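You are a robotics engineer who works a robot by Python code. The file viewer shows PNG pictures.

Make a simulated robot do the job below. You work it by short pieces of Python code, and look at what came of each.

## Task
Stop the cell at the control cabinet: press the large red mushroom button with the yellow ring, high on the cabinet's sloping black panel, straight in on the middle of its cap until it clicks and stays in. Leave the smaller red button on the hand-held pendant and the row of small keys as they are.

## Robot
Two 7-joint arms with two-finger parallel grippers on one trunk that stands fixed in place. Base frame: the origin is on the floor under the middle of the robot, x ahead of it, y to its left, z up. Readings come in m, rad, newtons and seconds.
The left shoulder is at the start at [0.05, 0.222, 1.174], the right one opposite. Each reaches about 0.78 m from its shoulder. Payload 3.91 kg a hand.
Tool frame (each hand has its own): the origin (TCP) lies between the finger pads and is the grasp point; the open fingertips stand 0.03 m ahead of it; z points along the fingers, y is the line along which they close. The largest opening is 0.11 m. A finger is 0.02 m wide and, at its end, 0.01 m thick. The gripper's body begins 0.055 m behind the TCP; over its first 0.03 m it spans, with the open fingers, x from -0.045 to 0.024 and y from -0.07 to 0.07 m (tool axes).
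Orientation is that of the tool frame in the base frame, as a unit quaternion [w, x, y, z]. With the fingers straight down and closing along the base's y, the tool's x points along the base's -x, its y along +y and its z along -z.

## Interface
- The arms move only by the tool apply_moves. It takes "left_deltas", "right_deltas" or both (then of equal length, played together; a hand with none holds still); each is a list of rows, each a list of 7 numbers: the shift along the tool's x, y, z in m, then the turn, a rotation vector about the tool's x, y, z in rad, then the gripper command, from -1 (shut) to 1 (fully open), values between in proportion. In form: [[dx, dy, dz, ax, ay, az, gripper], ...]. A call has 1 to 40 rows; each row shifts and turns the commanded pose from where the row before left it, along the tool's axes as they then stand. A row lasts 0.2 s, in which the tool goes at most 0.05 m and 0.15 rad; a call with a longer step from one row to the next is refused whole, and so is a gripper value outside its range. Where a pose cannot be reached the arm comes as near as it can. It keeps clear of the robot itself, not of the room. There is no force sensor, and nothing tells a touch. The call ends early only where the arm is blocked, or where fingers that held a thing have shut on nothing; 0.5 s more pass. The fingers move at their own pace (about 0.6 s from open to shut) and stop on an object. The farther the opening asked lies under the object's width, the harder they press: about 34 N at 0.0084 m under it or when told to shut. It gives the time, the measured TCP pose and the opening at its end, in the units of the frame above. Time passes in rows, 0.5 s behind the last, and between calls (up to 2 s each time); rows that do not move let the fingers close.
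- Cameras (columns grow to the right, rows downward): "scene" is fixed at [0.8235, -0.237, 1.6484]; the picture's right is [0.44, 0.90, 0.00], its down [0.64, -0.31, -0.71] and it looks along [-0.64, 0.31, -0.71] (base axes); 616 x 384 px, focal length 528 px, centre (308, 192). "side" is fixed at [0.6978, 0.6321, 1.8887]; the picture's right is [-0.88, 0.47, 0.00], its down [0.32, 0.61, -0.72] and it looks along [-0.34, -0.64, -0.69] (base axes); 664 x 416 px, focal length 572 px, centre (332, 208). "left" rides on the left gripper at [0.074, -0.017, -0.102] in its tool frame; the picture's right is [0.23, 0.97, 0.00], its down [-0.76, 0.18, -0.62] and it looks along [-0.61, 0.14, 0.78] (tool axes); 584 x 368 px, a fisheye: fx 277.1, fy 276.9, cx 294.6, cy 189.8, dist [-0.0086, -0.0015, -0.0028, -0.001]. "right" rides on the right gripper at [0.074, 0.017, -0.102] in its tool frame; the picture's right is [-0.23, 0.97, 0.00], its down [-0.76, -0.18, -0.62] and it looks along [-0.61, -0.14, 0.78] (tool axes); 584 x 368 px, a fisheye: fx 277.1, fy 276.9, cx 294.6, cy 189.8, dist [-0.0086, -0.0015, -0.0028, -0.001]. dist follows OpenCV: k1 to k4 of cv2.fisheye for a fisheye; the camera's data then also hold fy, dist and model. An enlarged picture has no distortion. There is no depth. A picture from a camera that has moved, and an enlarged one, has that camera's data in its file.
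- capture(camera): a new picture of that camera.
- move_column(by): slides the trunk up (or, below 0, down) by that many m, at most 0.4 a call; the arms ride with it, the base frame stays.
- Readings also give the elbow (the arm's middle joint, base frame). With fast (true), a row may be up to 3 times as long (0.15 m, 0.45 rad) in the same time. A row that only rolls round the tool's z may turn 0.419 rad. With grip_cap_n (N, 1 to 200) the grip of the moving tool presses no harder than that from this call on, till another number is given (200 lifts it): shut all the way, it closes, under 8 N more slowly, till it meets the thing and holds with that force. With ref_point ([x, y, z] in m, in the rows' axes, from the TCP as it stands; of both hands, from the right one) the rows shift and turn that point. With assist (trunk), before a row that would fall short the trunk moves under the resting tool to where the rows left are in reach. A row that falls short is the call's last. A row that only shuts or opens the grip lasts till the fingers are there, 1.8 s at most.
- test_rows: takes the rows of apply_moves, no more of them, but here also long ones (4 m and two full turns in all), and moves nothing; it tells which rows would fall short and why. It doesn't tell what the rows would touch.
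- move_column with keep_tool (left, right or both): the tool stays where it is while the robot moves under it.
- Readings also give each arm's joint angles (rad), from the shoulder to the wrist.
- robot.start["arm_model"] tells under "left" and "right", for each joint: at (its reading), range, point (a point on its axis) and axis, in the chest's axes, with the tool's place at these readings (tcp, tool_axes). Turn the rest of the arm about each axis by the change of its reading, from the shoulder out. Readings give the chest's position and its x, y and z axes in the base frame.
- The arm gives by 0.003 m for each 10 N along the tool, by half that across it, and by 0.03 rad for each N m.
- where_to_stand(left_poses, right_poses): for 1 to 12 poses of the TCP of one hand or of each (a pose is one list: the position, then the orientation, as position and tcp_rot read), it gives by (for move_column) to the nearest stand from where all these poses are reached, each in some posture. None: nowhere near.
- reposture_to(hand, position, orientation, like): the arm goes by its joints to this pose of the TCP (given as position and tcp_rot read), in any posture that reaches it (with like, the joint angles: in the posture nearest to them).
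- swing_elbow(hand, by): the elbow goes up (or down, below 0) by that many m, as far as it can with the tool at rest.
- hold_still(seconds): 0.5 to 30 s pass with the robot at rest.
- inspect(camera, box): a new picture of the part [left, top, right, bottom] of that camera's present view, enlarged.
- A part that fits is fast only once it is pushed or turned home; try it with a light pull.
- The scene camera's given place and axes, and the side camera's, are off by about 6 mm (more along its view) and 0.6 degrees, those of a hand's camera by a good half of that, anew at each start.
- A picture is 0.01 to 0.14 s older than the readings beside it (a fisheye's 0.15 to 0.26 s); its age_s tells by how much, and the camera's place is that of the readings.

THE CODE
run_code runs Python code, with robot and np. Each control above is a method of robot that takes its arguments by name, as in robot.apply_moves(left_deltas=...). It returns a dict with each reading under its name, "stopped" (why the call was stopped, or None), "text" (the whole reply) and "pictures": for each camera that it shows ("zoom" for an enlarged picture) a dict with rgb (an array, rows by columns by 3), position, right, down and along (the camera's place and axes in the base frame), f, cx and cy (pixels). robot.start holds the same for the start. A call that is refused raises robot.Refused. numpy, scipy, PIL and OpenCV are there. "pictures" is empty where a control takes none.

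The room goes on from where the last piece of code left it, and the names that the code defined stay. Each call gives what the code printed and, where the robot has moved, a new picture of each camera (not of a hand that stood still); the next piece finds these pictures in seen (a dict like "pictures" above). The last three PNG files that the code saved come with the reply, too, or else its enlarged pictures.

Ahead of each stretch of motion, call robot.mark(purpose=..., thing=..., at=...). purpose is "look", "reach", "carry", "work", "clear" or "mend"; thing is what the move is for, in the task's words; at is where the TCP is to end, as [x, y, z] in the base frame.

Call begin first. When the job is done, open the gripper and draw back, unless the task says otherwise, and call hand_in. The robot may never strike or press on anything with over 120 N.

Request:
begin()

```text
The code runs in /workdir/runs/start0.
t: 0.0
left_position: [0.2518, 0.1209, 1.2607]
left_tcp_rot: [0.0, 0.0, 1.0, 0.0]
left_grip_width: 0.1099
left_joint angles: [2.122, 0.6, -1.112, 1.969, -0.773, 2.011, -1.471]
left_elbow: [0.2623, 0.3755, 1.3143]
right_position: [0.4252, -0.1897, 1.3112]
right_tcp_rot: [0.001, 0.001, 1.0, 0.001]
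right_grip_width: 0.11
right_joint angles: [2.402, 0.538, -1.77, 1.248, -0.949, 2.011, -2.361]
right_elbow: [0.2317, -0.3587, 1.3697]
trunk travel left (down, up): [-0.416, 0.067]
chest position: [-0.0004, -0.0008, 1.1742]
chest axes: [[1.0, 0.0, 0.0], [0.0, 1.0, 0.0], [0.0, 0.0, 1.0]]
at 0 s; pictures: scene, right, left, side
```

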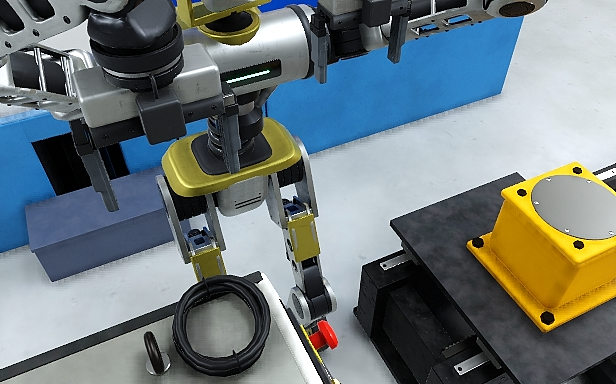

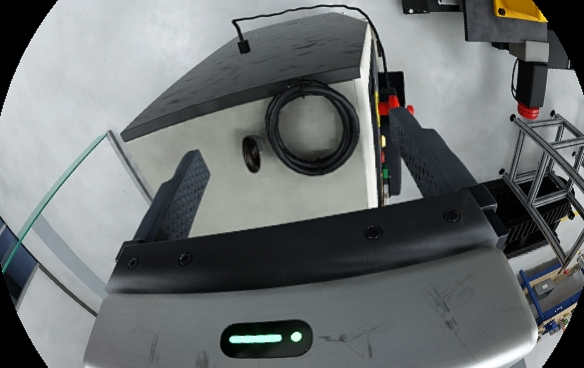

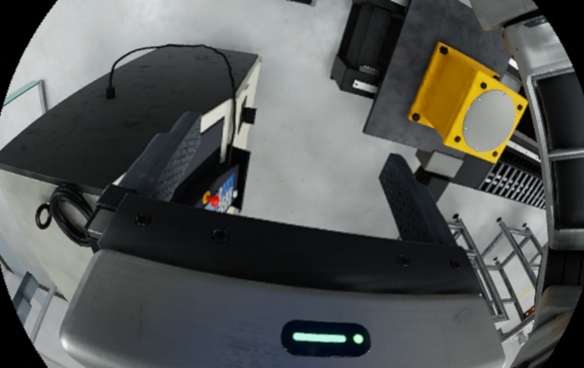

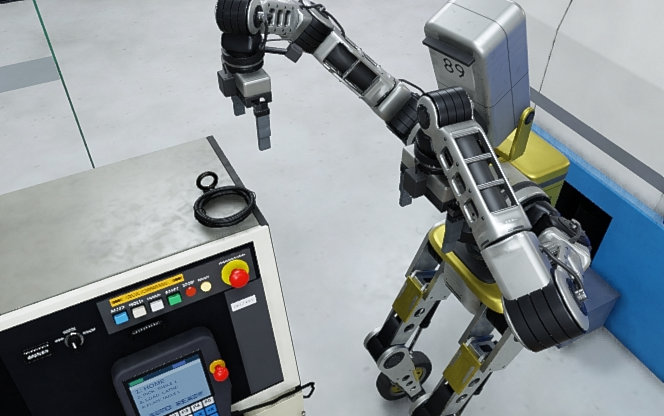

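```python
from PIL import Image
import cv2
print(robot.start.keys())
Z={}
def zoom(cam,box,name):
    r=robot.inspect(camera=cam,box=box)
    p=r['pictures']['zoom']; Z[name]=p
    Image.fromarray(p['rgb']).save(name+'.png')
    print(name,{k:v for k,v in p.items() if k!='rgb'},p['rgb'].shape)
    return p
zoom('side',[190,235,290,315],'s1')
zoom('scene',[270,290,370,384],'c1')
zoom('side',[0,200,330,416],'s2')
print(robot.start['arm_model'])
```

```text
dict_keys(['stopped', 'text', 't', 'left_position', 'left_tcp_rot', 'left_grip_width', 'left_joint angles', 'left_elbow', 'right_position', 'right_tcp_rot', 'right_grip_width', 'right_joint angles', 'right_elbow', 'trunk travel left (down, up)', 'chest position', 'chest axes', 'pictures', 'arm_model'])
s1 {'position': array([0.6978, 0.6321, 1.8887]), 'right': array([-0.8843,  0.4669,  0.    ]), 'down': array([ 0.3222,  0.6101, -0.7238]), 'along': array([-0.338 , -0.6401, -0.69  ]), 'f': 2971.7, 'cx': 810.4, 'cy': -140.4, 'age_s': 0.021} (416, 664, 3)
c1 {'position': array([ 0.8235, -0.237 ,  1.6484]), 'right': array([0.4376, 0.8992, 0.    ]), 'down': array([ 0.6357, -0.3094, -0.7072]), 'along': array([-0.6359,  0.3095, -0.707 ]), 'f': 2155.0, 'cx': 259.0, 'cy': -400.3, 'age_s': 0.019} (384, 616, 3)
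s2 {'position': array([0.6978, 0.6321, 1.8887]), 'right': array([-0.8843,  0.4669,  0.    ]), 'down': array([ 0.3222,  0.6101, -0.7238]), 'along': array([-0.338 , -0.6401, -0.69  ]), 'f': 1100.6, 'cx': 639.4, 'cy': 15.4, 'age_s': 0.021} (416, 664, 3)
{'left': {'at': [2.12267, 0.60004, -1.11247, 1.96856, -0.77301, 2.00992, -1.47184], 'range': [[-1.15192, 2.96706], [-0.40143, 2.56563], [-2.56563, 2.56563], [0.03491, 2.51327], [-2.86234, 2.86234], [-2.00713, 2.00713], [-3.00197, 3.00197]], 'point': [[0.05, 0.1578, 0.0], [0.05, 0.2222, 0.0], [0.1127, 0.2727, 0.0386], [0.2631, 0.3755, 0.1416], [0.2695, 0.2971, 0.1937], [0.2522, 0.1206, 0.2768], [0.2521, 0.1207, 0.2218]], 'axis': [[0.0, -1.0, 0.0], [-0.5243, 0.0, 0.8516], [-0.7028, -0.5646, -0.4327], [0.6829, -0.3651, -0.6327], [0.0885, 0.9011, -0.4245], [0.9952, -0.0981, -0.0007], [0.0006, -0.0008, 1.0]], 'slides': [False, False, False, False, False, False, False], 'tcp': [0.252, 0.1208, 0.0868], 'tool_axes': [[-1.0, -0.0007, 0.0006], [-0.0007, 1.0, 0.0008], [-0.0006, 0.0008, -1.0]]}, 'right': {'at': [2.4021, 0.53739, -1.76976, 1.24774, -0.94998, 2.00992, -2.36073], 'range': [[-1.15192, 2.96706], [-0.40143, 2.56563], [-2.56563, 2.56563], [0.03491, 2.51327], [-2.86234, 2.86234], [-2.00713, 2.00713], [-3.00197, 3.00197]], 'point': [[0.05, -0.1578, 0.0], [0.05, -0.2222, 0.0], [0.1017, -0.2679, 0.0567], [0.232, -0.3578, 0.1936], [0.2991, -0.3142, 0.2435], [0.425, -0.1896, 0.3271], [0.4251, -0.1896, 0.2721]], 'axis': [[0.0, -1.0, 0.0], [0.7389, 0.0, -0.6739], [0.5789, -0.5119, 0.6347], [-0.6561, 0.1698, 0.7353], [0.6429, 0.636, 0.4268], [-0.7031, 0.7111, -0.0005], [0.0016, 0.0009, -1.0]], 'slides': [False, False, False, False, False, False, False], 'tcp': [0.4253, -0.1895, 0.1371], 'tool_axes': [[-1.0, 0.001, -0.0016], [0.001, 1.0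, 0.0009], [0.0016, 0.0009, -1.0]]}}
at 0 s; pictures: s1.png, c1.png, s2.png
```

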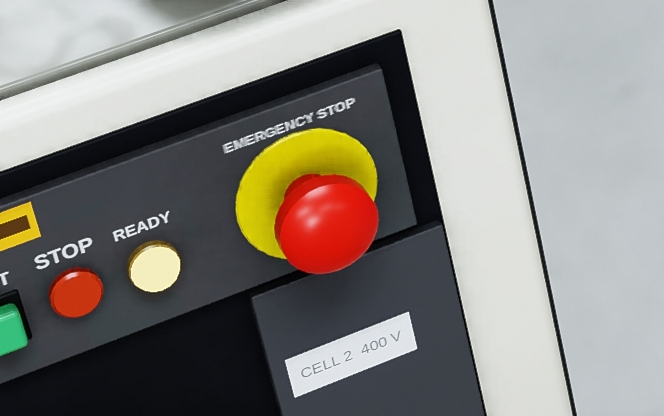

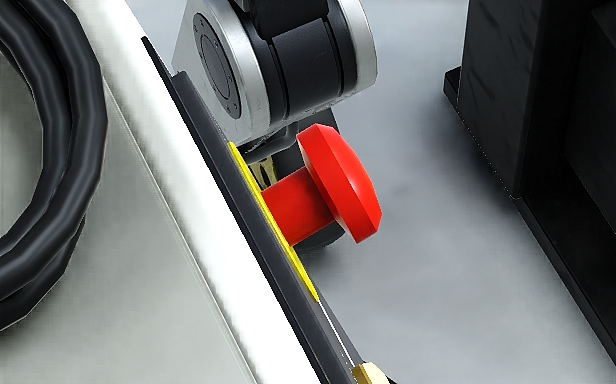

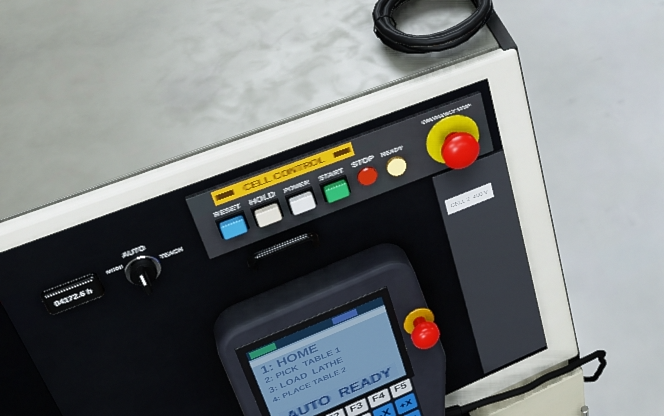

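```python
def ray(p,u,v):
    d=np.array(p['along'])+np.array(p['right'])*(u-p['cx'])/p['f']+np.array(p['down'])*(v-p['cy'])/p['f']
    return np.array(p['position']),d/np.linalg.norm(d)
def tri(rs):
    A=np.zeros((3,3));b=np.zeros(3)
    for o,d in rs:
        M=np.eye(3)-np.outer(d,d);A+=M;b+=M@o
    x=np.linalg.solve(A,b)
    return x,[np.linalg.norm(np.cross(x-o,d)) for o,d in rs]
def proj(p,X):
    d=np.array(X)-p['position']
    return np.array([p['cx']+p['f']*(d@p['right'])/(d@p['along']),p['cy']+p['f']*(d@p['down'])/(d@p['along'])])
print(tri([ray(Z['s1'],307,194),ray(Z['c1'],274,221)]))
print(tri([ray(Z['s1'],327,224),ray(Z['c1'],341,183)]))
zoom('right',[350,60,440,160],'r1')
zoom('left',[170,140,270,230],'l1')
zoom('scene',[200,250,400,384],'c2')
```

```text
(array([ 0.5272692 , -0.08525134,  1.04040226]), [np.float64(0.0035657218531257593), np.float64(0.0035657218531256673)])
(array([ 0.52762735, -0.06259769,  1.04712383]), [np.float64(0.003150079803660073), np.float64(0.003150079803659987)])
r1 {'position': array([ 0.3528, -0.1711,  1.412 ]), 'right': array([0.2276, 0.9738, 0.0014]), 'down': array([ 0.7596, -0.1785,  0.6254]), 'along': array([ 0.6092, -0.1412, -0.7803]), 'f': 1269.5, 'cx': -242.1, 'cy': 723.0, 'age_s': 0.207} (584, 584, 3)
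l1 {'position': array([0.1782, 0.1021, 1.3607]), 'right': array([-0.2262,  0.9741,  0.0022]), 'down': array([0.7627, 0.1758, 0.6225]), 'along': array([ 0.6059,  0.1424, -0.7826]), 'f': 1457.6, 'cx': 713.6, 'cy': 319.7, 'age_s': 0.232} (584, 584, 3)
c2 {'position': array([ 0.8235, -0.237 ,  1.6484]), 'right': array([0.4376, 0.8992, 0.    ]), 'down': array([ 0.6357, -0.3094, -0.7072]), 'along': array([-0.6359,  0.3095, -0.707 ]), 'f': 1511.7, 'cx': 330.9, 'cy': -166.2, 'age_s': 0.019} (384, 616, 3)
at 0 s; pictures: r1.png, l1.png, c2.png
```

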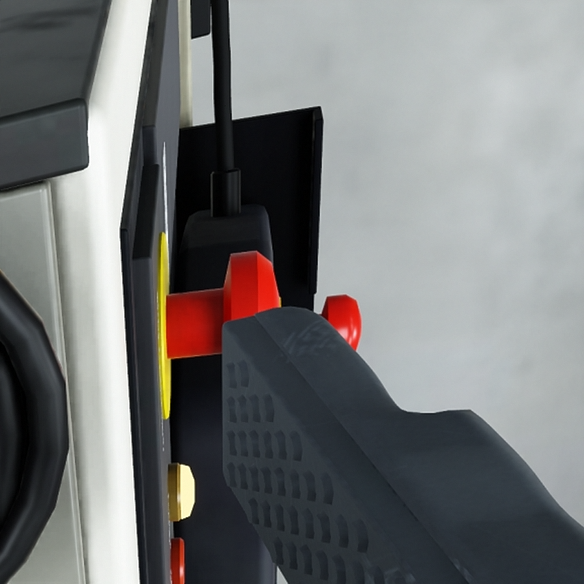

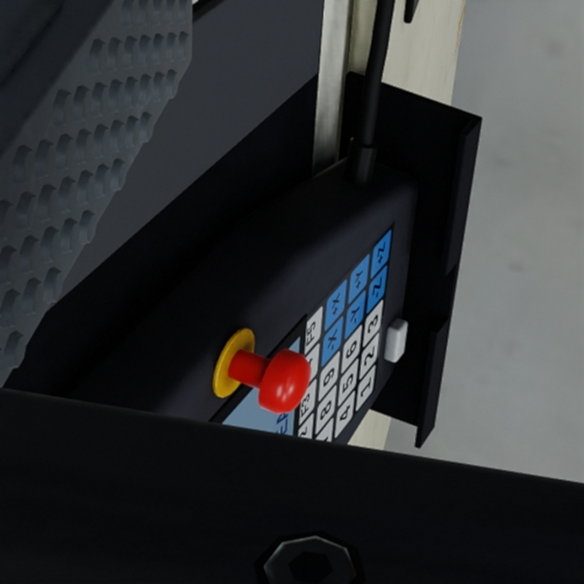

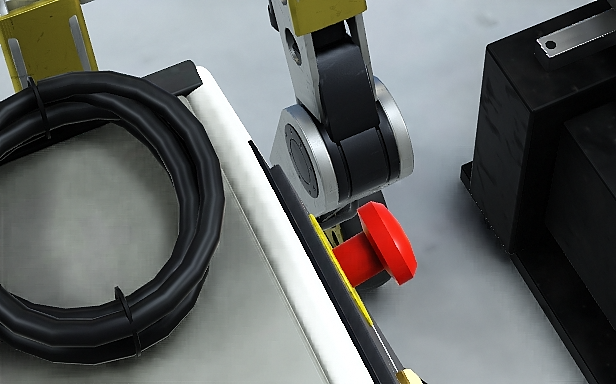

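```python
def pn(p,a,b):
    n=np.cross(ray(p,*a)[1],ray(p,*b)[1]);return n/np.linalg.norm(n)
ez=np.array([0,0,1.])
for nm,a,b in [('s2',(0,252),(488,79)),('s1',(0,178),(401,30)),('c2',(187,97),(331,383)),('c1',(143,37),(318,383)),('r1',(121,229),(139,583))]:
    h=np.cross(pn(Z[nm],a,b),ez);h/=np.linalg.norm(h);h*=np.sign(h[0]);print(nm,h,np.degrees(np.arctan2(h[1],h[0])))
h=np.cross(pn(Z['s2'],(0,252),(488,79)),ez);h/=np.linalg.norm(h);h*=np.sign(h[0])
for nm,a,b in [('s2',(488,79),(547,348)),('s1',(401,30),(485,415)),('s2',(434,178),(486,372))]:
    s=np.cross(pn(Z[nm],a,b),h);s/=np.linalg.norm(s);s*=np.sign(s[2]);print(nm,s,np.degrees(np.arccos(s[2])))
print('ring',tri([ray(Z['s1'],307,194),ray(Z['c1'],275,221),ray(Z['r1'],166,325)]))
print('ready',tri([ray(Z['s1'],155,268),ray(Z['r1'],190,491)]))
print('pendant btn',tri([ray(Z['s2'],426,334),ray(Z['l1'],287,381)]))
zoom('side',[215,255,260,295],'s3')
zoom('scene',[296,308,350,362],'c3')
```

```text
s2 [ 0.99988743 -0.01500453  0.        ] -0.8597282558544811
s1 [ 0.99999674  0.00255439 -0.        ] 0.14635595857727188
c2 [ 0.99999936 -0.00112886 -0.        ] -0.06467880071677916
c1 [ 0.99988719 -0.01502046 -0.        ] -0.8606410809510238
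r1 [ 0.99999667 -0.00258054 -0.        ] -0.14785422152894506
s2 [-0.00361551 -0.24093419  0.97053472] 13.943284792684508
s1 [-0.00355198 -0.23670059  0.97157615] 13.693459592759554
s2 [-0.00384805 -0.25643011  0.96655512] 14.860053682152866
ring (array([ 0.52550454, -0.08477444,  1.03818053]), [np.float64(0.004763556587897222), np.float64(0.0027718885315771444), np.float64(0.0025802465201300424)])
ready (array([ 0.58817441, -0.07854188,  1.03395905]), [np.float64(0.0037857479121129398), np.float64(0.0037857479121129146)])
pendant btn (array([0.616312  , 0.01757107, 0.89008453]), [np.float64(0.00047258731429177875), np.float64(0.000472587314291764)])
s3 {'position': array([0.6978, 0.6321, 1.8887]), 'right': array([-0.8843,  0.4669,  0.    ]), 'down': array([ 0.3222,  0.6101, -0.7238]), 'along': array([-0.338 , -0.6401, -0.69  ]), 'f': 5943.3, 'cx': 1314.8, 'cy': -488.8, 'age_s': 0.021} (416, 664, 3)
c3 {'position': array([ 0.8235, -0.237 ,  1.6484]), 'right': array([0.4376, 0.8992, 0.    ]), 'down': array([ 0.6357, -0.3094, -0.7072]), 'along': array([-0.6359,  0.3095, -0.707 ]), 'f': 3751.2, 'cx': 201.3, 'cy': -824.9, 'age_s': 0.019} (384, 616, 3)
at 0 s; pictures: s3.png, c3.png
```

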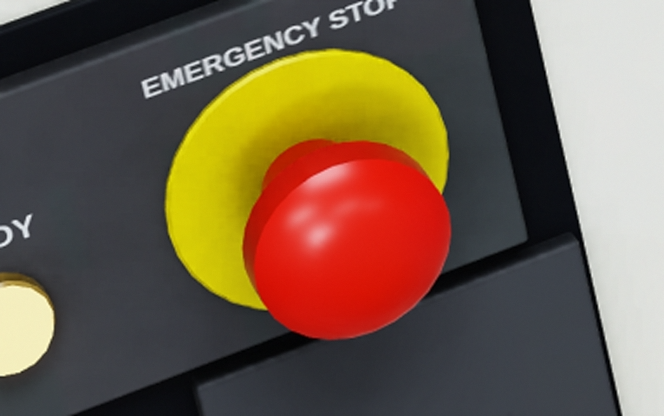

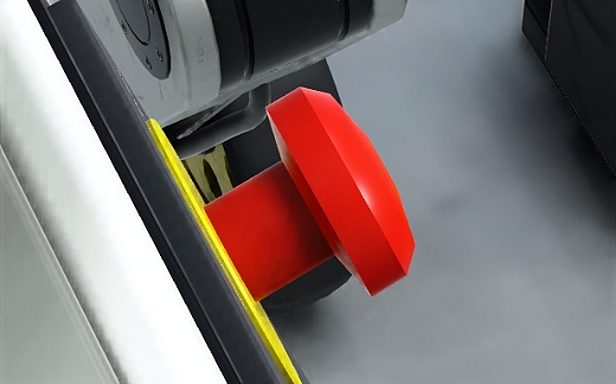

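```python
from scipy.spatial.transform import Rotation as Rot, Slerp
def q2R(q): return Rot.from_quat([q[1],q[2],q[3],q[0]])
def R2q(R): q=R.as_quat(); return [q[3],q[0],q[1],q[2]]
t=np.radians(14); n=np.array([0.004,np.cos(t),np.sin(t)]);n/=np.linalg.norm(n)
ring=np.array([0.5255,-0.0848,1.0382]); cap=ring+0.0315*n
z=-n; x=np.array([-1.,0,0]); x-=z*(x@z); x/=np.linalg.norm(x); y=np.cross(z,x)
RA=Rot.from_matrix(np.c_[x,y,z])
def rows_from(p0,R0,poses,grips):
    rows=[];p,R=np.array(p0),R0
    for (p1,R1),g in zip(poses,grips):
        rows.append([*R.inv().apply(p1-p),*(R.inv()*R1).as_rotvec(),float(g)]);p,R=p1,R1
    return rows
p0=np.array(robot.start['left_position']);R0=q2R(robot.start['left_tcp_rot'])
pre=cap+0.065*n
def path(Rg,N=14):
    sl=Slerp([0,1],Rot.concatenate([R0,Rg])); c=pre+0.09*n
    out=[]
    for i in range(1,N+1):
        u=i/N; s=u*u*(3-2*u)
        out.append(((1-s)**2*p0+2*s*(1-s)*c+s*s*pre, sl(s)))
    return out
for roll in (0,-30,-60,-90):
    Rg=RA*Rot.from_rotvec([0,0,np.radians(roll)])
    rows=rows_from(p0,R0,path(Rg),[-1]*14)
    print(roll,Rg.as_matrix()[:,0].round(2),max(np.linalg.norm(r[:3]) for r in rows),max(np.linalg.norm(r[3:6]) for r in rows))
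    print(robot.test_rows(left_deltas=rows)['text'])
```

```text
0 [-1.  0.  0.] 0.04717131907126815 0.1411534120100272
every row is in reach
-30 [-0.87 -0.12  0.49] 0.04717131907126814 0.15008788190692615
every row is in reach
-60 [-0.5  -0.21  0.84] 0.04717131907126814 0.17427709758275403
every row is in reach
-90 [-0.   -0.24  0.97] 0.047171319071268154 0.20830101499818468
every row is in reach
at 0 s; pictures: scene, side
```

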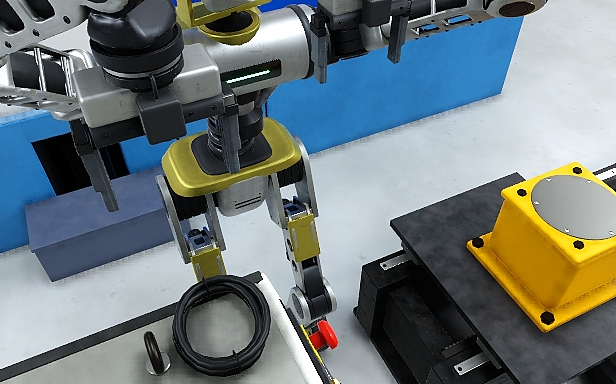

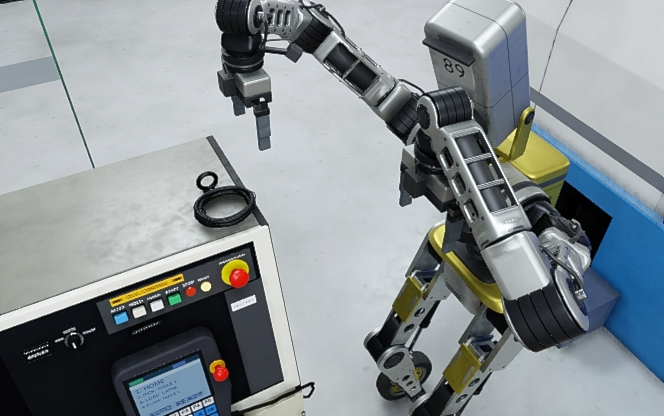

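```python
robot.mark(purpose="reach",thing="large red mushroom button",at=[float(v) for v in pre])
rows=rows_from(p0,R0,path(RA),[-1]*14)
r=robot.apply_moves(left_deltas=rows)
print(r['text']);print(pre,R2q(RA))
zoom('scene',[290,270,410,370],'c4')
zoom('left',[200,70,380,250],'l2')
zoom('side',[190,235,310,345],'s4')
```

```text
t: 3.3
left_position: [0.5268, 0.0085, 1.0615]
left_tcp_rot: [-0.002, 0.001, 0.788, -0.615]
left_grip_width: 0.0
left_joint angles: [1.066, 0.504, -0.953, 1.353, -0.956, 1.023, -2.712]
left_elbow: [0.2927, 0.3512, 1.0525]
right_position: [0.4251, -0.1896, 1.3112]
right_tcp_rot: [0.001, 0.001, 1.0, 0.001]
right_grip_width: 0.11
right_joint angles: [2.402, 0.538, -1.77, 1.248, -0.949, 2.009, -2.36]
right_elbow: [0.2317, -0.3587, 1.3697]
left joints allow a turn about the tool's z of: [0.349, -6.283]
trunk travel left (down, up): [-0.416, 0.067]
chest position: [-0.0005, -0.0008, 1.1744]
chest axes: [[1.0, 0.0, 0.0001], [0.0, 1.0, 0.0], [-0.0001, 0.0, 1.0]]
[0.525886   0.00883279 1.06154528] [np.float64(-0.0015760120511821125), np.float64(0.0012313155627899535), np.float64(0.7880091776025508), np.float64(-0.6156602440162521)]
c4 {'position': array([ 0.8235, -0.237 ,  1.6484]), 'right': array([0.4376, 0.8992, 0.    ]), 'down': array([ 0.6357, -0.3094, -0.7072]), 'along': array([-0.6359,  0.3095, -0.707 ]), 'f': 2025.7, 'cx': 146.7, 'cy': -299.5, 'age_s': 0.029} (384, 616, 3)
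l2 {'position': array([0.4531, 0.1039, 1.1034]), 'right': array([-0.2268,  0.2344, -0.9453]), 'down': array([ 0.763 ,  0.646 , -0.0228]), 'along': array([ 0.6054, -0.7264, -0.3254]), 'f': 806.9, 'cx': 308.1, 'cy': 394.4, 'age_s': 0.242} (584, 584, 3)
s4 {'position': array([0.6978, 0.6321, 1.8887]), 'right': array([-0.8843,  0.4669,  0.    ]), 'down': array([ 0.3222,  0.6101, -0.7238]), 'along': array([-0.338 , -0.6401, -0.69  ]), 'f': 2161.2, 'cx': 642.1, 'cy': -102.1, 'age_s': 0.031} (416, 664, 3)
at 3 s; pictures: scene, left, side, c4.png, l2.png, s4.png
```

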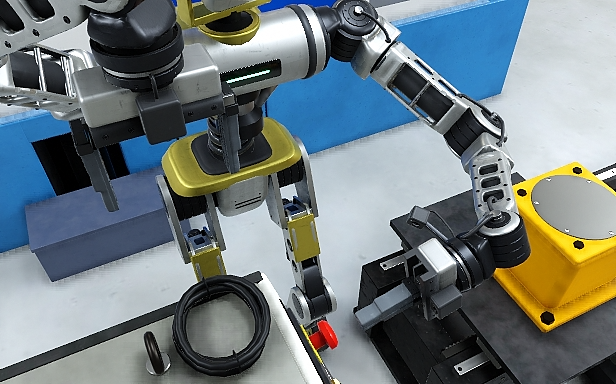

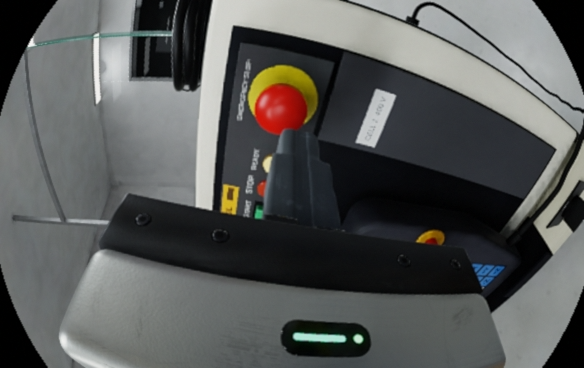

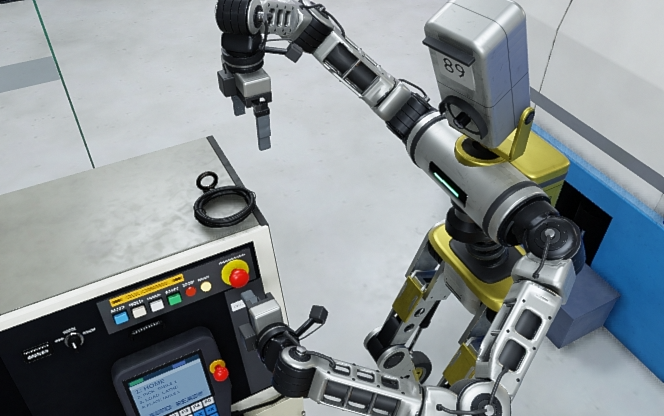

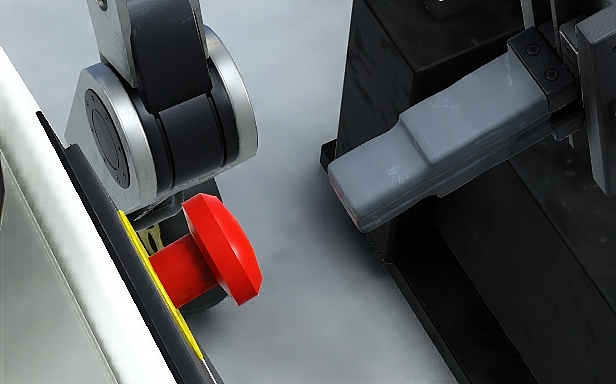

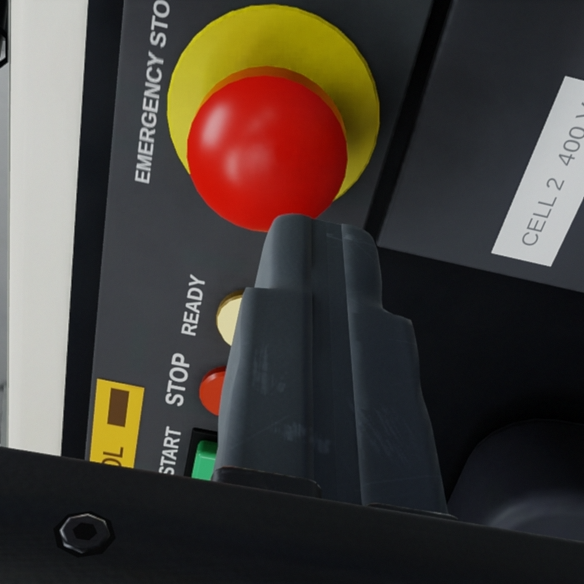

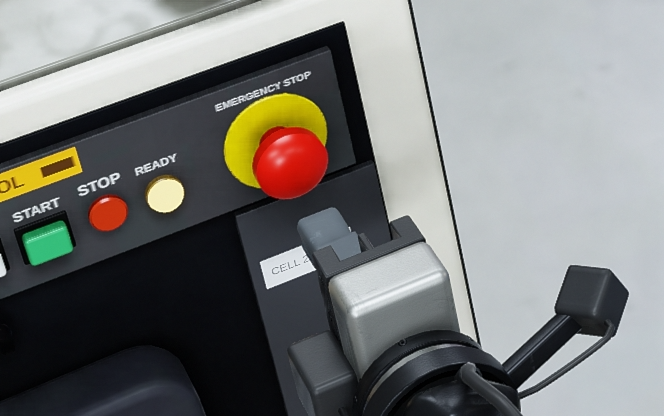

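```python
P=np.array(r['left_position']);Rm=q2R(r['left_tcp_rot'])
def overlay(nm,ringc,scale=2):
    p=Z[nm];im=cv2.resize(p['rgb'],None,fx=scale,fy=scale,interpolation=cv2.INTER_CUBIC)
    def pl(pts,c): cv2.polylines(im,[np.int32([(proj(p,X)+.5)*scale for X in pts])],True,c,1)
    pl([P+Rm.apply([a,b,0.03]) for a,b in[(.01,.01),(.01,-.01),(-.01,-.01),(-.01,.01)]],(0,255,0))
    pl([P+Rm.apply([a,0,0.03]) for a in(.01,-.01)],(0,255,0))
    th=np.linspace(0,2*np.pi,60)
    for hh,rr in[(0,.0275),(.021,.02),(.0315,.001)]:
        pl([ringc+hh*n+rr*(np.cos(a)*x+np.sin(a)*y) for a in th],(0,255,255))
    Image.fromarray(im).save('o_'+nm+'.png')
for nm in('c4','l2','s4'): overlay(nm,ring)
print(tri([ray(Z['s1'],307,194),ray(Z['c1'],275,221),ray(Z['r1'],166,325),ray(Z['l2'],274,112)]))
```

```text
(array([ 0.52481373, -0.08547213,  1.04342691]), [np.float64(0.006998921578966392), np.float64(0.0007689849640419768), np.float64(0.0039379030427690535), np.float64(0.005772175227225922)])
at 3 s; pictures: o_c4.png, o_l2.png, o_s4.png
```

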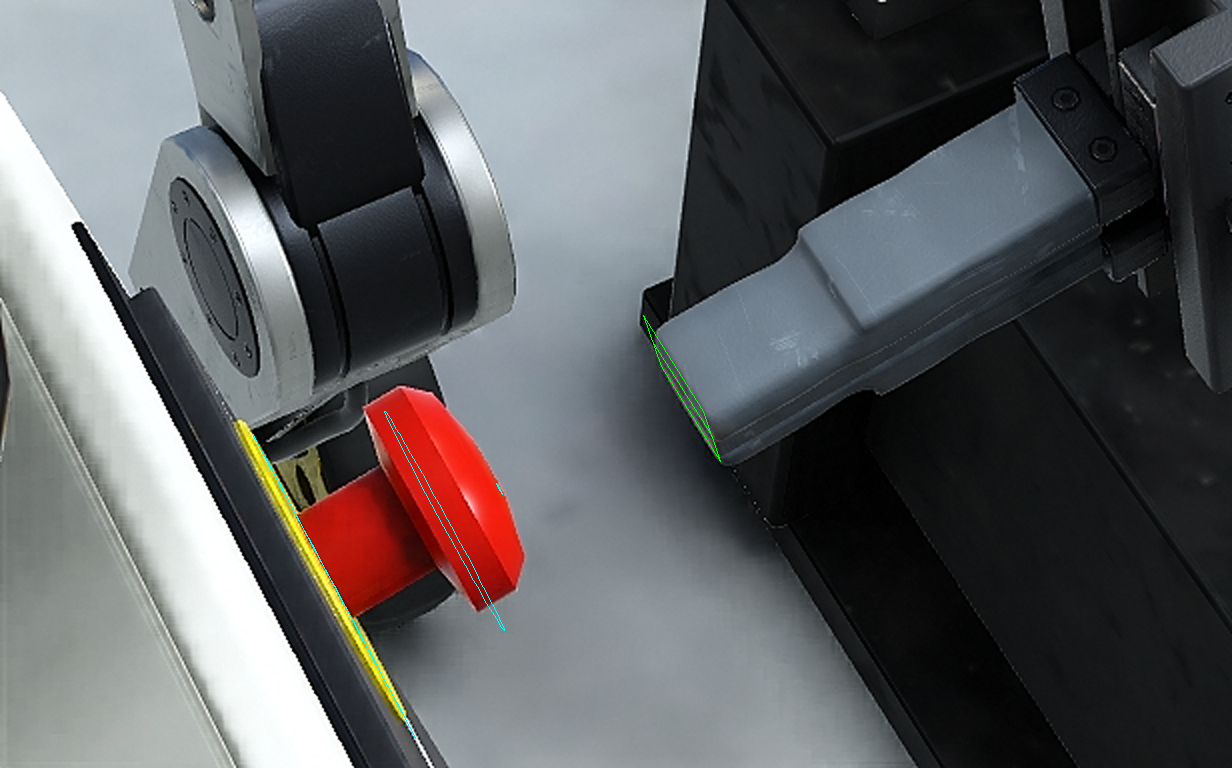

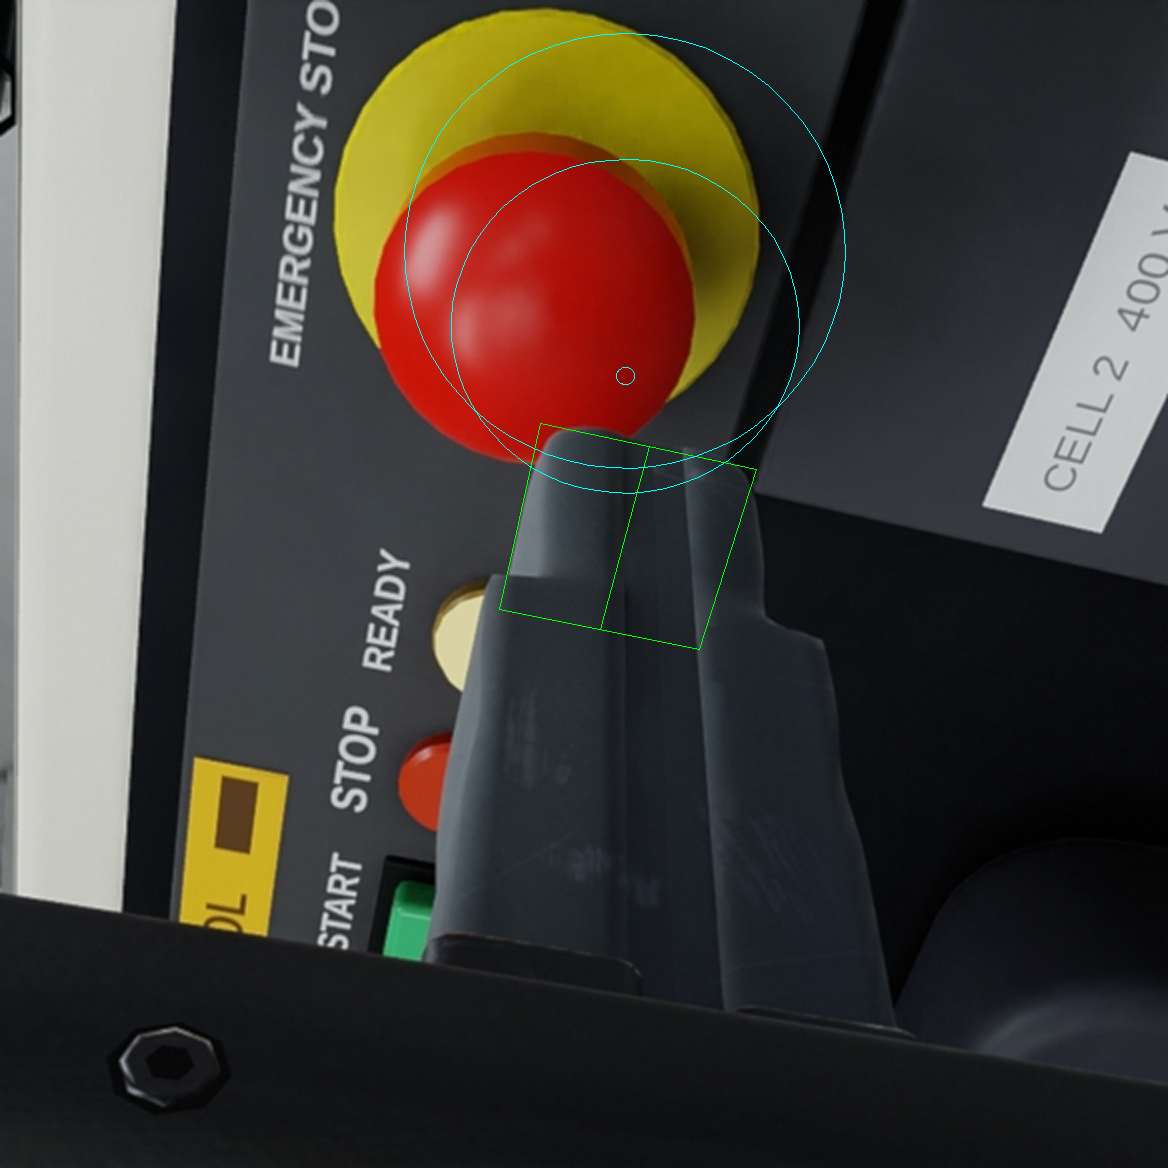

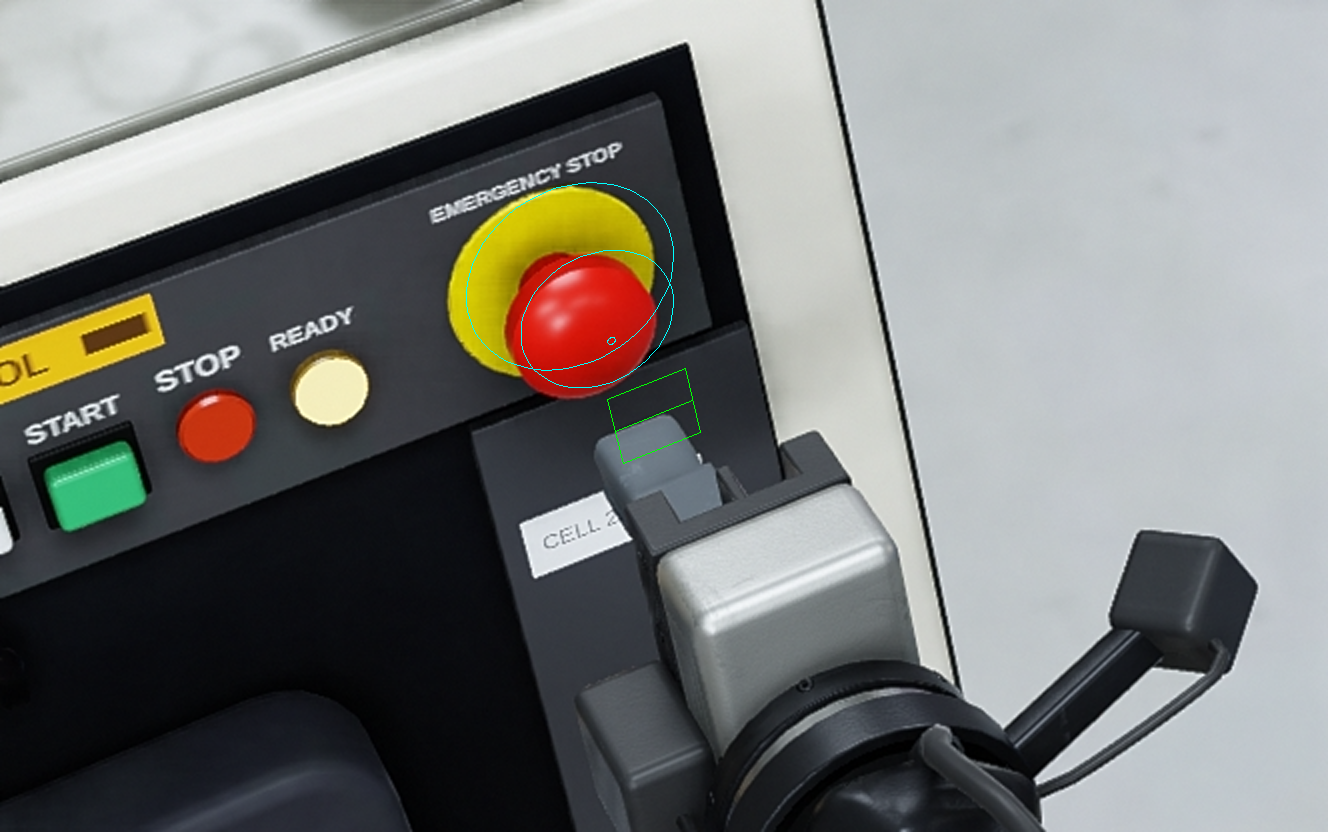

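```python
rs=[ray(Z['c4'],323/2-3,570/2-4),ray(Z['l2'],273.5,113),ray(Z['s4'],551/2+6.5,281/2-19)]
ring2,res=tri(rs);print(ring2,res)
cap2=ring2+0.0315*n
print('cap in tool',Rm.inv().apply(cap2-P))
for nm in('l2',): overlay(nm,ring2)
```

```text
[ 0.524357   -0.0881499   1.04748843] [np.float64(0.0011455418566957416), np.float64(0.0015334498154365734), np.float64(0.00041613705716677334)]
cap in tool [ 0.00203774 -0.00985205  0.06566838]
at 3 s; pictures: o_l2.png
```

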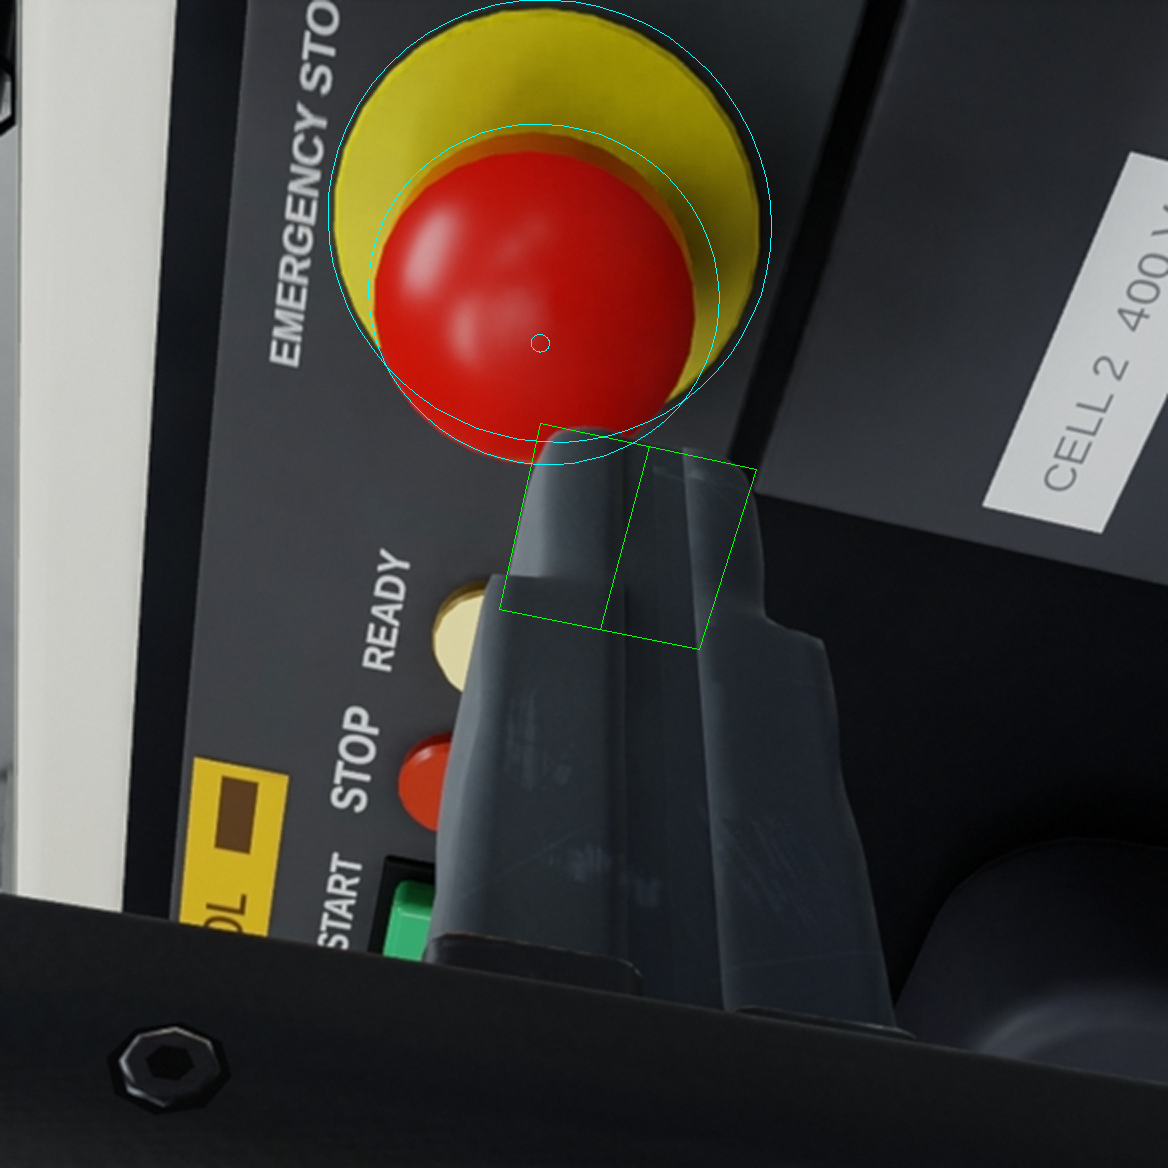

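```python
d=np.array([0.002,-0.0102,0.028])
robot.mark(purpose="reach",thing="large red mushroom button",at=[float(v) for v in P+Rm.apply(d)])
rows=[[0.0007,-0.0036,0.006,0,0,0,-1],[0.0009,-0.0046,0.011,0,0,0,-1],[0.0004,-0.002,0.011,0,0,0,-1]]
r=robot.apply_moves(left_deltas=rows);print(r['text'])
P=np.array(r['left_position']);Rm=q2R(r['left_tcp_rot'])
print('cap in tool',Rm.inv().apply(cap2-P))
zoom('scene',[296,308,350,362],'c5')
zoom('left',[200,70,380,250],'l3')
zoom('side',[190,235,290,315],'s5')
```

```text
t: 4.3
left_position: [0.5233, -0.0218, 1.0653]
left_tcp_rot: [-0.002, 0.001, 0.789, -0.615]
left_grip_width: 0.0
left_joint angles: [1.087, 0.445, -0.981, 1.351, -0.997, 0.974, -2.669]
left_elbow: [0.2977, 0.338, 1.0555]
right_position: [0.4253, -0.1898, 1.3111]
right_tcp_rot: [0.001, 0.001, 1.0, 0.001]
right_grip_width: 0.11
right_joint angles: [2.402, 0.538, -1.77, 1.248, -0.949, 2.009, -2.36]
right_elbow: [0.2317, -0.3587, 1.3697]
left joints allow a turn about the tool's z of: [0.349, -6.283]
trunk travel left (down, up): [-0.416, 0.067]
chest position: [-0.0004, -0.0009, 1.1744]
chest axes: [[1.0, 0.0001, -0.0001], [-0.0001, 1.0, 0.0002], [0.0001, -0.0002, 1.0]]
cap in tool [-0.001347    0.00114584  0.03718543]
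c5 {'position': array([ 0.8235, -0.237 ,  1.6484]), 'right': array([0.4376, 0.8992, 0.    ]), 'down': array([ 0.6357, -0.3094, -0.7072]), 'along': array([-0.6359,  0.3095, -0.707 ]), 'f': 3751.2, 'cx': 201.3, 'cy': -824.9, 'age_s': 0.032} (384, 616, 3)
l3 {'position': array([0.4516, 0.072 , 1.1058]), 'right': array([-0.2279,  0.2364, -0.9446]), 'down': array([ 0.7615,  0.6478, -0.0216]), 'along': array([ 0.6068, -0.7243, -0.3276]), 'f': 806.9, 'cx': 308.1, 'cy': 394.4, 'age_s': 0.245} (584, 584, 3)
s5 {'position': array([0.6978, 0.6321, 1.8887]), 'right': array([-0.8843,  0.4669,  0.    ]), 'down': array([ 0.3222,  0.6101, -0.7238]), 'along': array([-0.338 , -0.6401, -0.69  ]), 'f': 2971.7, 'cx': 810.4, 'cy': -140.4, 'age_s': 0.034} (416, 664, 3)
at 4 s; pictures: scene, left, side, c5.png, l3.png, s5.png
```

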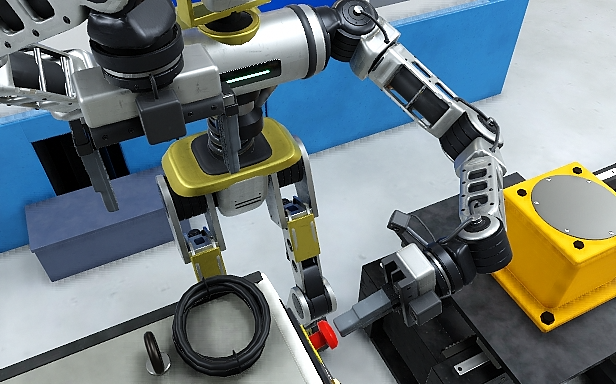

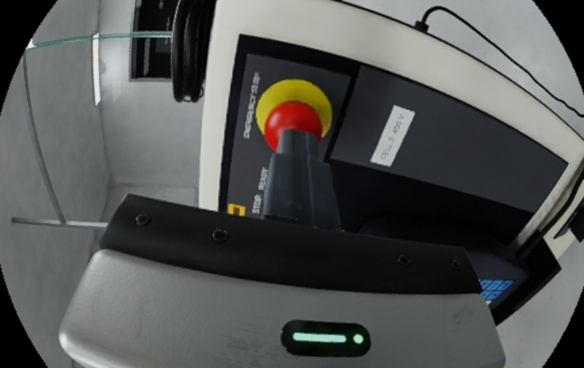

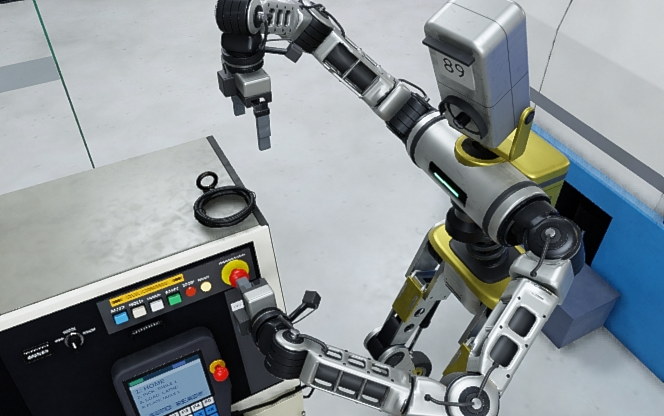

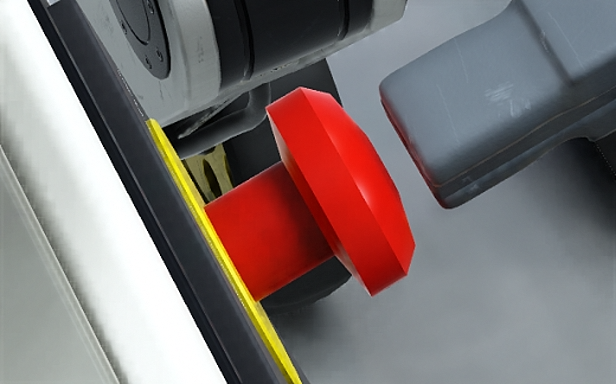

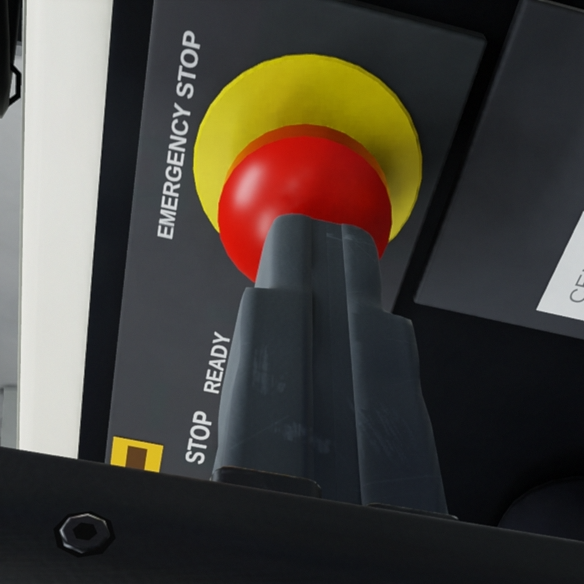

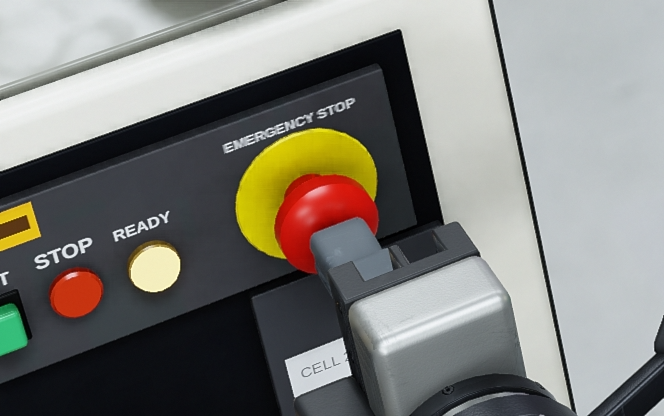

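```python
Ppre=P.copy()
robot.mark(purpose="work",thing="large red mushroom button",at=[float(v) for v in P-0.024*n])
rows=[[-0.0005,0,0.004,0,0,0,-1]]+[[0,0,s,0,0,0,-1] for s in(0.003,0.003,0.003,0.003,0.003,0.003,0.002)]
r=robot.apply_moves(left_deltas=rows);print(r['text'],r['stopped'])
P=np.array(r['left_position'])
print('moved',Rm.inv().apply(P-Ppre))
zoom('scene',[296,308,350,362],'c6')
zoom('left',[200,70,380,250],'l4')
zoom('side',[190,235,290,315],'s6')
```

```text
t: 6.1
left_position: [0.5234, -0.0331, 1.0619]
left_tcp_rot: [-0.002, 0.001, 0.789, -0.615]
left_grip_width: 0.0
left_joint angles: [1.087, 0.412, -0.991, 1.332, -1.012, 0.958, -2.667]
left_elbow: [0.301, 0.3273, 1.0508]
right_position: [0.424, -0.1868, 1.3124]
right_tcp_rot: [0.002, 0.001, 1.0, -0.001]
right_grip_width: 0.11
right_joint angles: [2.402, 0.538, -1.77, 1.25, -0.949, 2.009, -2.36]
right_elbow: [0.2317, -0.3587, 1.3697]
left joints allow a turn about the tool's z of: [0.349, -6.283]
trunk travel left (down, up): [-0.416, 0.067]
chest position: [-0.0008, 0.0026, 1.1726]
chest axes: [[1.0, 0.0001, 0.0011], [-0.0001, 1.0, -0.0029], [-0.0011, 0.0029, 1.0]] None
moved [-0.00015214  0.00053854  0.01178757]
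c6 {'position': array([ 0.8235, -0.237 ,  1.6484]), 'right': array([0.4376, 0.8992, 0.    ]), 'down': array([ 0.6357, -0.3094, -0.7072]), 'along': array([-0.6359,  0.3095, -0.707 ]), 'f': 3751.2, 'cx': 201.3, 'cy': -824.9, 'age_s': 0.048} (384, 616, 3)
l4 {'position': array([0.4514, 0.0614, 1.1018]), 'right': array([-0.2279,  0.2364, -0.9446]), 'down': array([ 0.7634,  0.6455, -0.0226]), 'along': array([ 0.6044, -0.7262, -0.3276]), 'f': 806.9, 'cx': 308.1, 'cy': 394.4, 'age_s': 0.227} (584, 584, 3)
s6 {'position': array([0.6978, 0.6321, 1.8887]), 'right': array([-0.8843,  0.4669,  0.    ]), 'down': array([ 0.3222,  0.6101, -0.7238]), 'along': array([-0.338 , -0.6401, -0.69  ]), 'f': 2971.7, 'cx': 810.4, 'cy': -140.4, 'age_s': 0.016} (416, 664, 3)
at 6 s; pictures: scene, right, left, side, c6.png, l4.png, s6.png
```

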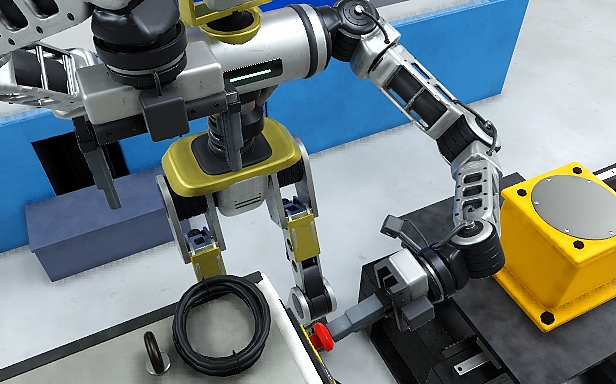

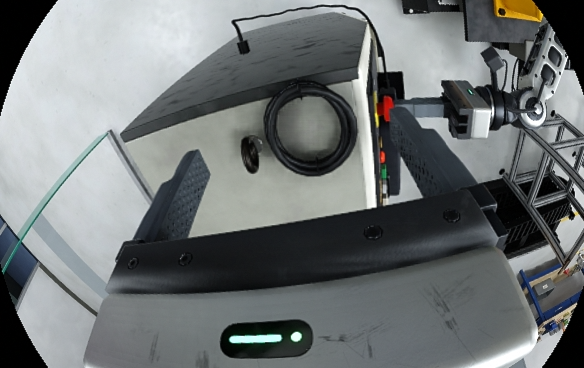

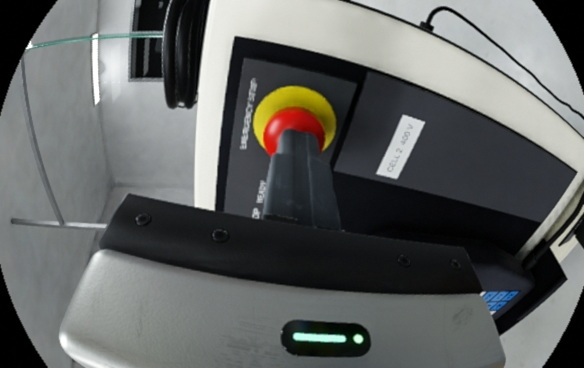

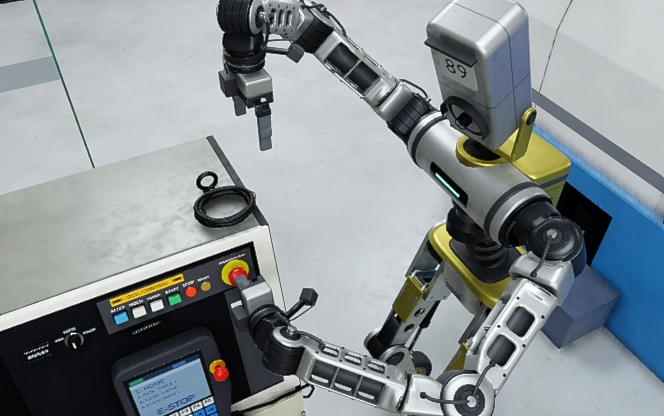

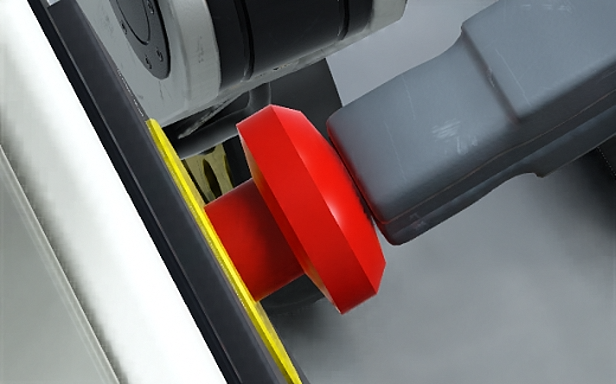

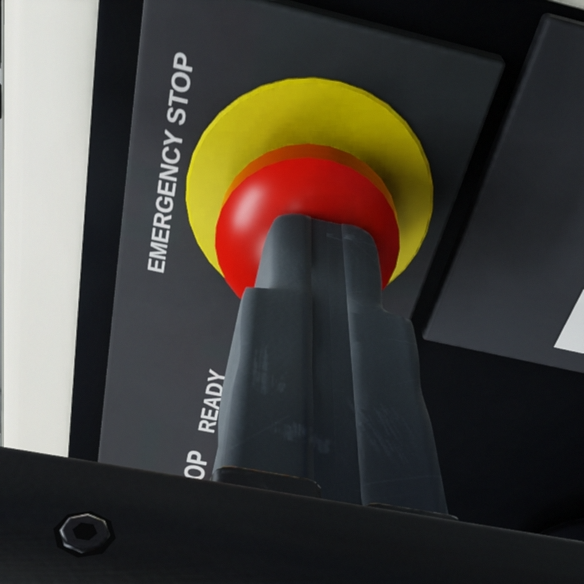

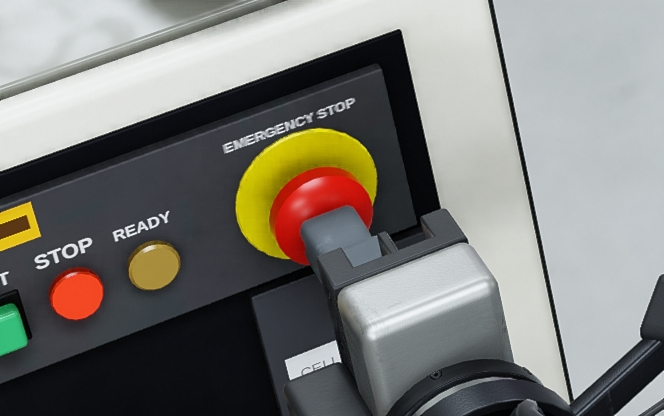

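```python
robot.mark(purpose="clear",thing="large red mushroom button",at=[float(v) for v in Ppre+(0.125-0.024)*n])
rows=[[0,0,-s,0,0,0,g] for s,g in[(0.012,-1),(0.022,-1),(0.028,-1),(0.028,1),(0.022,1),(0.013,1)]]
r=robot.apply_moves(left_deltas=rows);print(r['text'],r['stopped'])
zoom('scene',[296,308,350,362],'c7')
zoom('side',[0,200,330,416],'s7')
```

```text
t: 7.7
left_position: [0.5237, 0.0776, 1.0888]
left_tcp_rot: [-0.001, 0.002, 0.789, -0.615]
left_grip_width: 0.1099
left_joint angles: [1.084, 0.642, -0.887, 1.37, -0.874, 1.152, -2.724]
left_elbow: [0.2732, 0.3894, 1.0697]
right_position: [0.4256, -0.1898, 1.3095]
right_tcp_rot: [0.001, 0.001, 1.0, 0.001]
right_grip_width: 0.11
right_joint angles: [2.402, 0.538, -1.77, 1.246, -0.949, 2.011, -2.361]
right_elbow: [0.2312, -0.3568, 1.3675]
left joints allow a turn about the tool's z of: [0.349, -6.283]
trunk travel left (down, up): [-0.416, 0.067]
chest position: [-0.0002, 0.0001, 1.1732]
chest axes: [[1.0, 0.0, 0.0], [0.0, 1.0, 0.0], [0.0, 0.0, 1.0]] None
c7 {'position': array([ 0.8235, -0.237 ,  1.6484]), 'right': array([0.4376, 0.8992, 0.    ]), 'down': array([ 0.6357, -0.3094, -0.7072]), 'along': array([-0.6359,  0.3095, -0.707 ]), 'f': 3751.2, 'cx': 201.3, 'cy': -824.9, 'age_s': 0.019} (384, 616, 3)
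s7 {'position': array([0.6978, 0.6321, 1.8887]), 'right': array([-0.8843,  0.4669,  0.    ]), 'down': array([ 0.3222,  0.6101, -0.7238]), 'along': array([-0.338 , -0.6401, -0.69  ]), 'f': 1100.6, 'cx': 639.4, 'cy': 15.4, 'age_s': 0.021} (416, 664, 3)
at 8 s; pictures: scene, left, side, c7.png, s7.png
```

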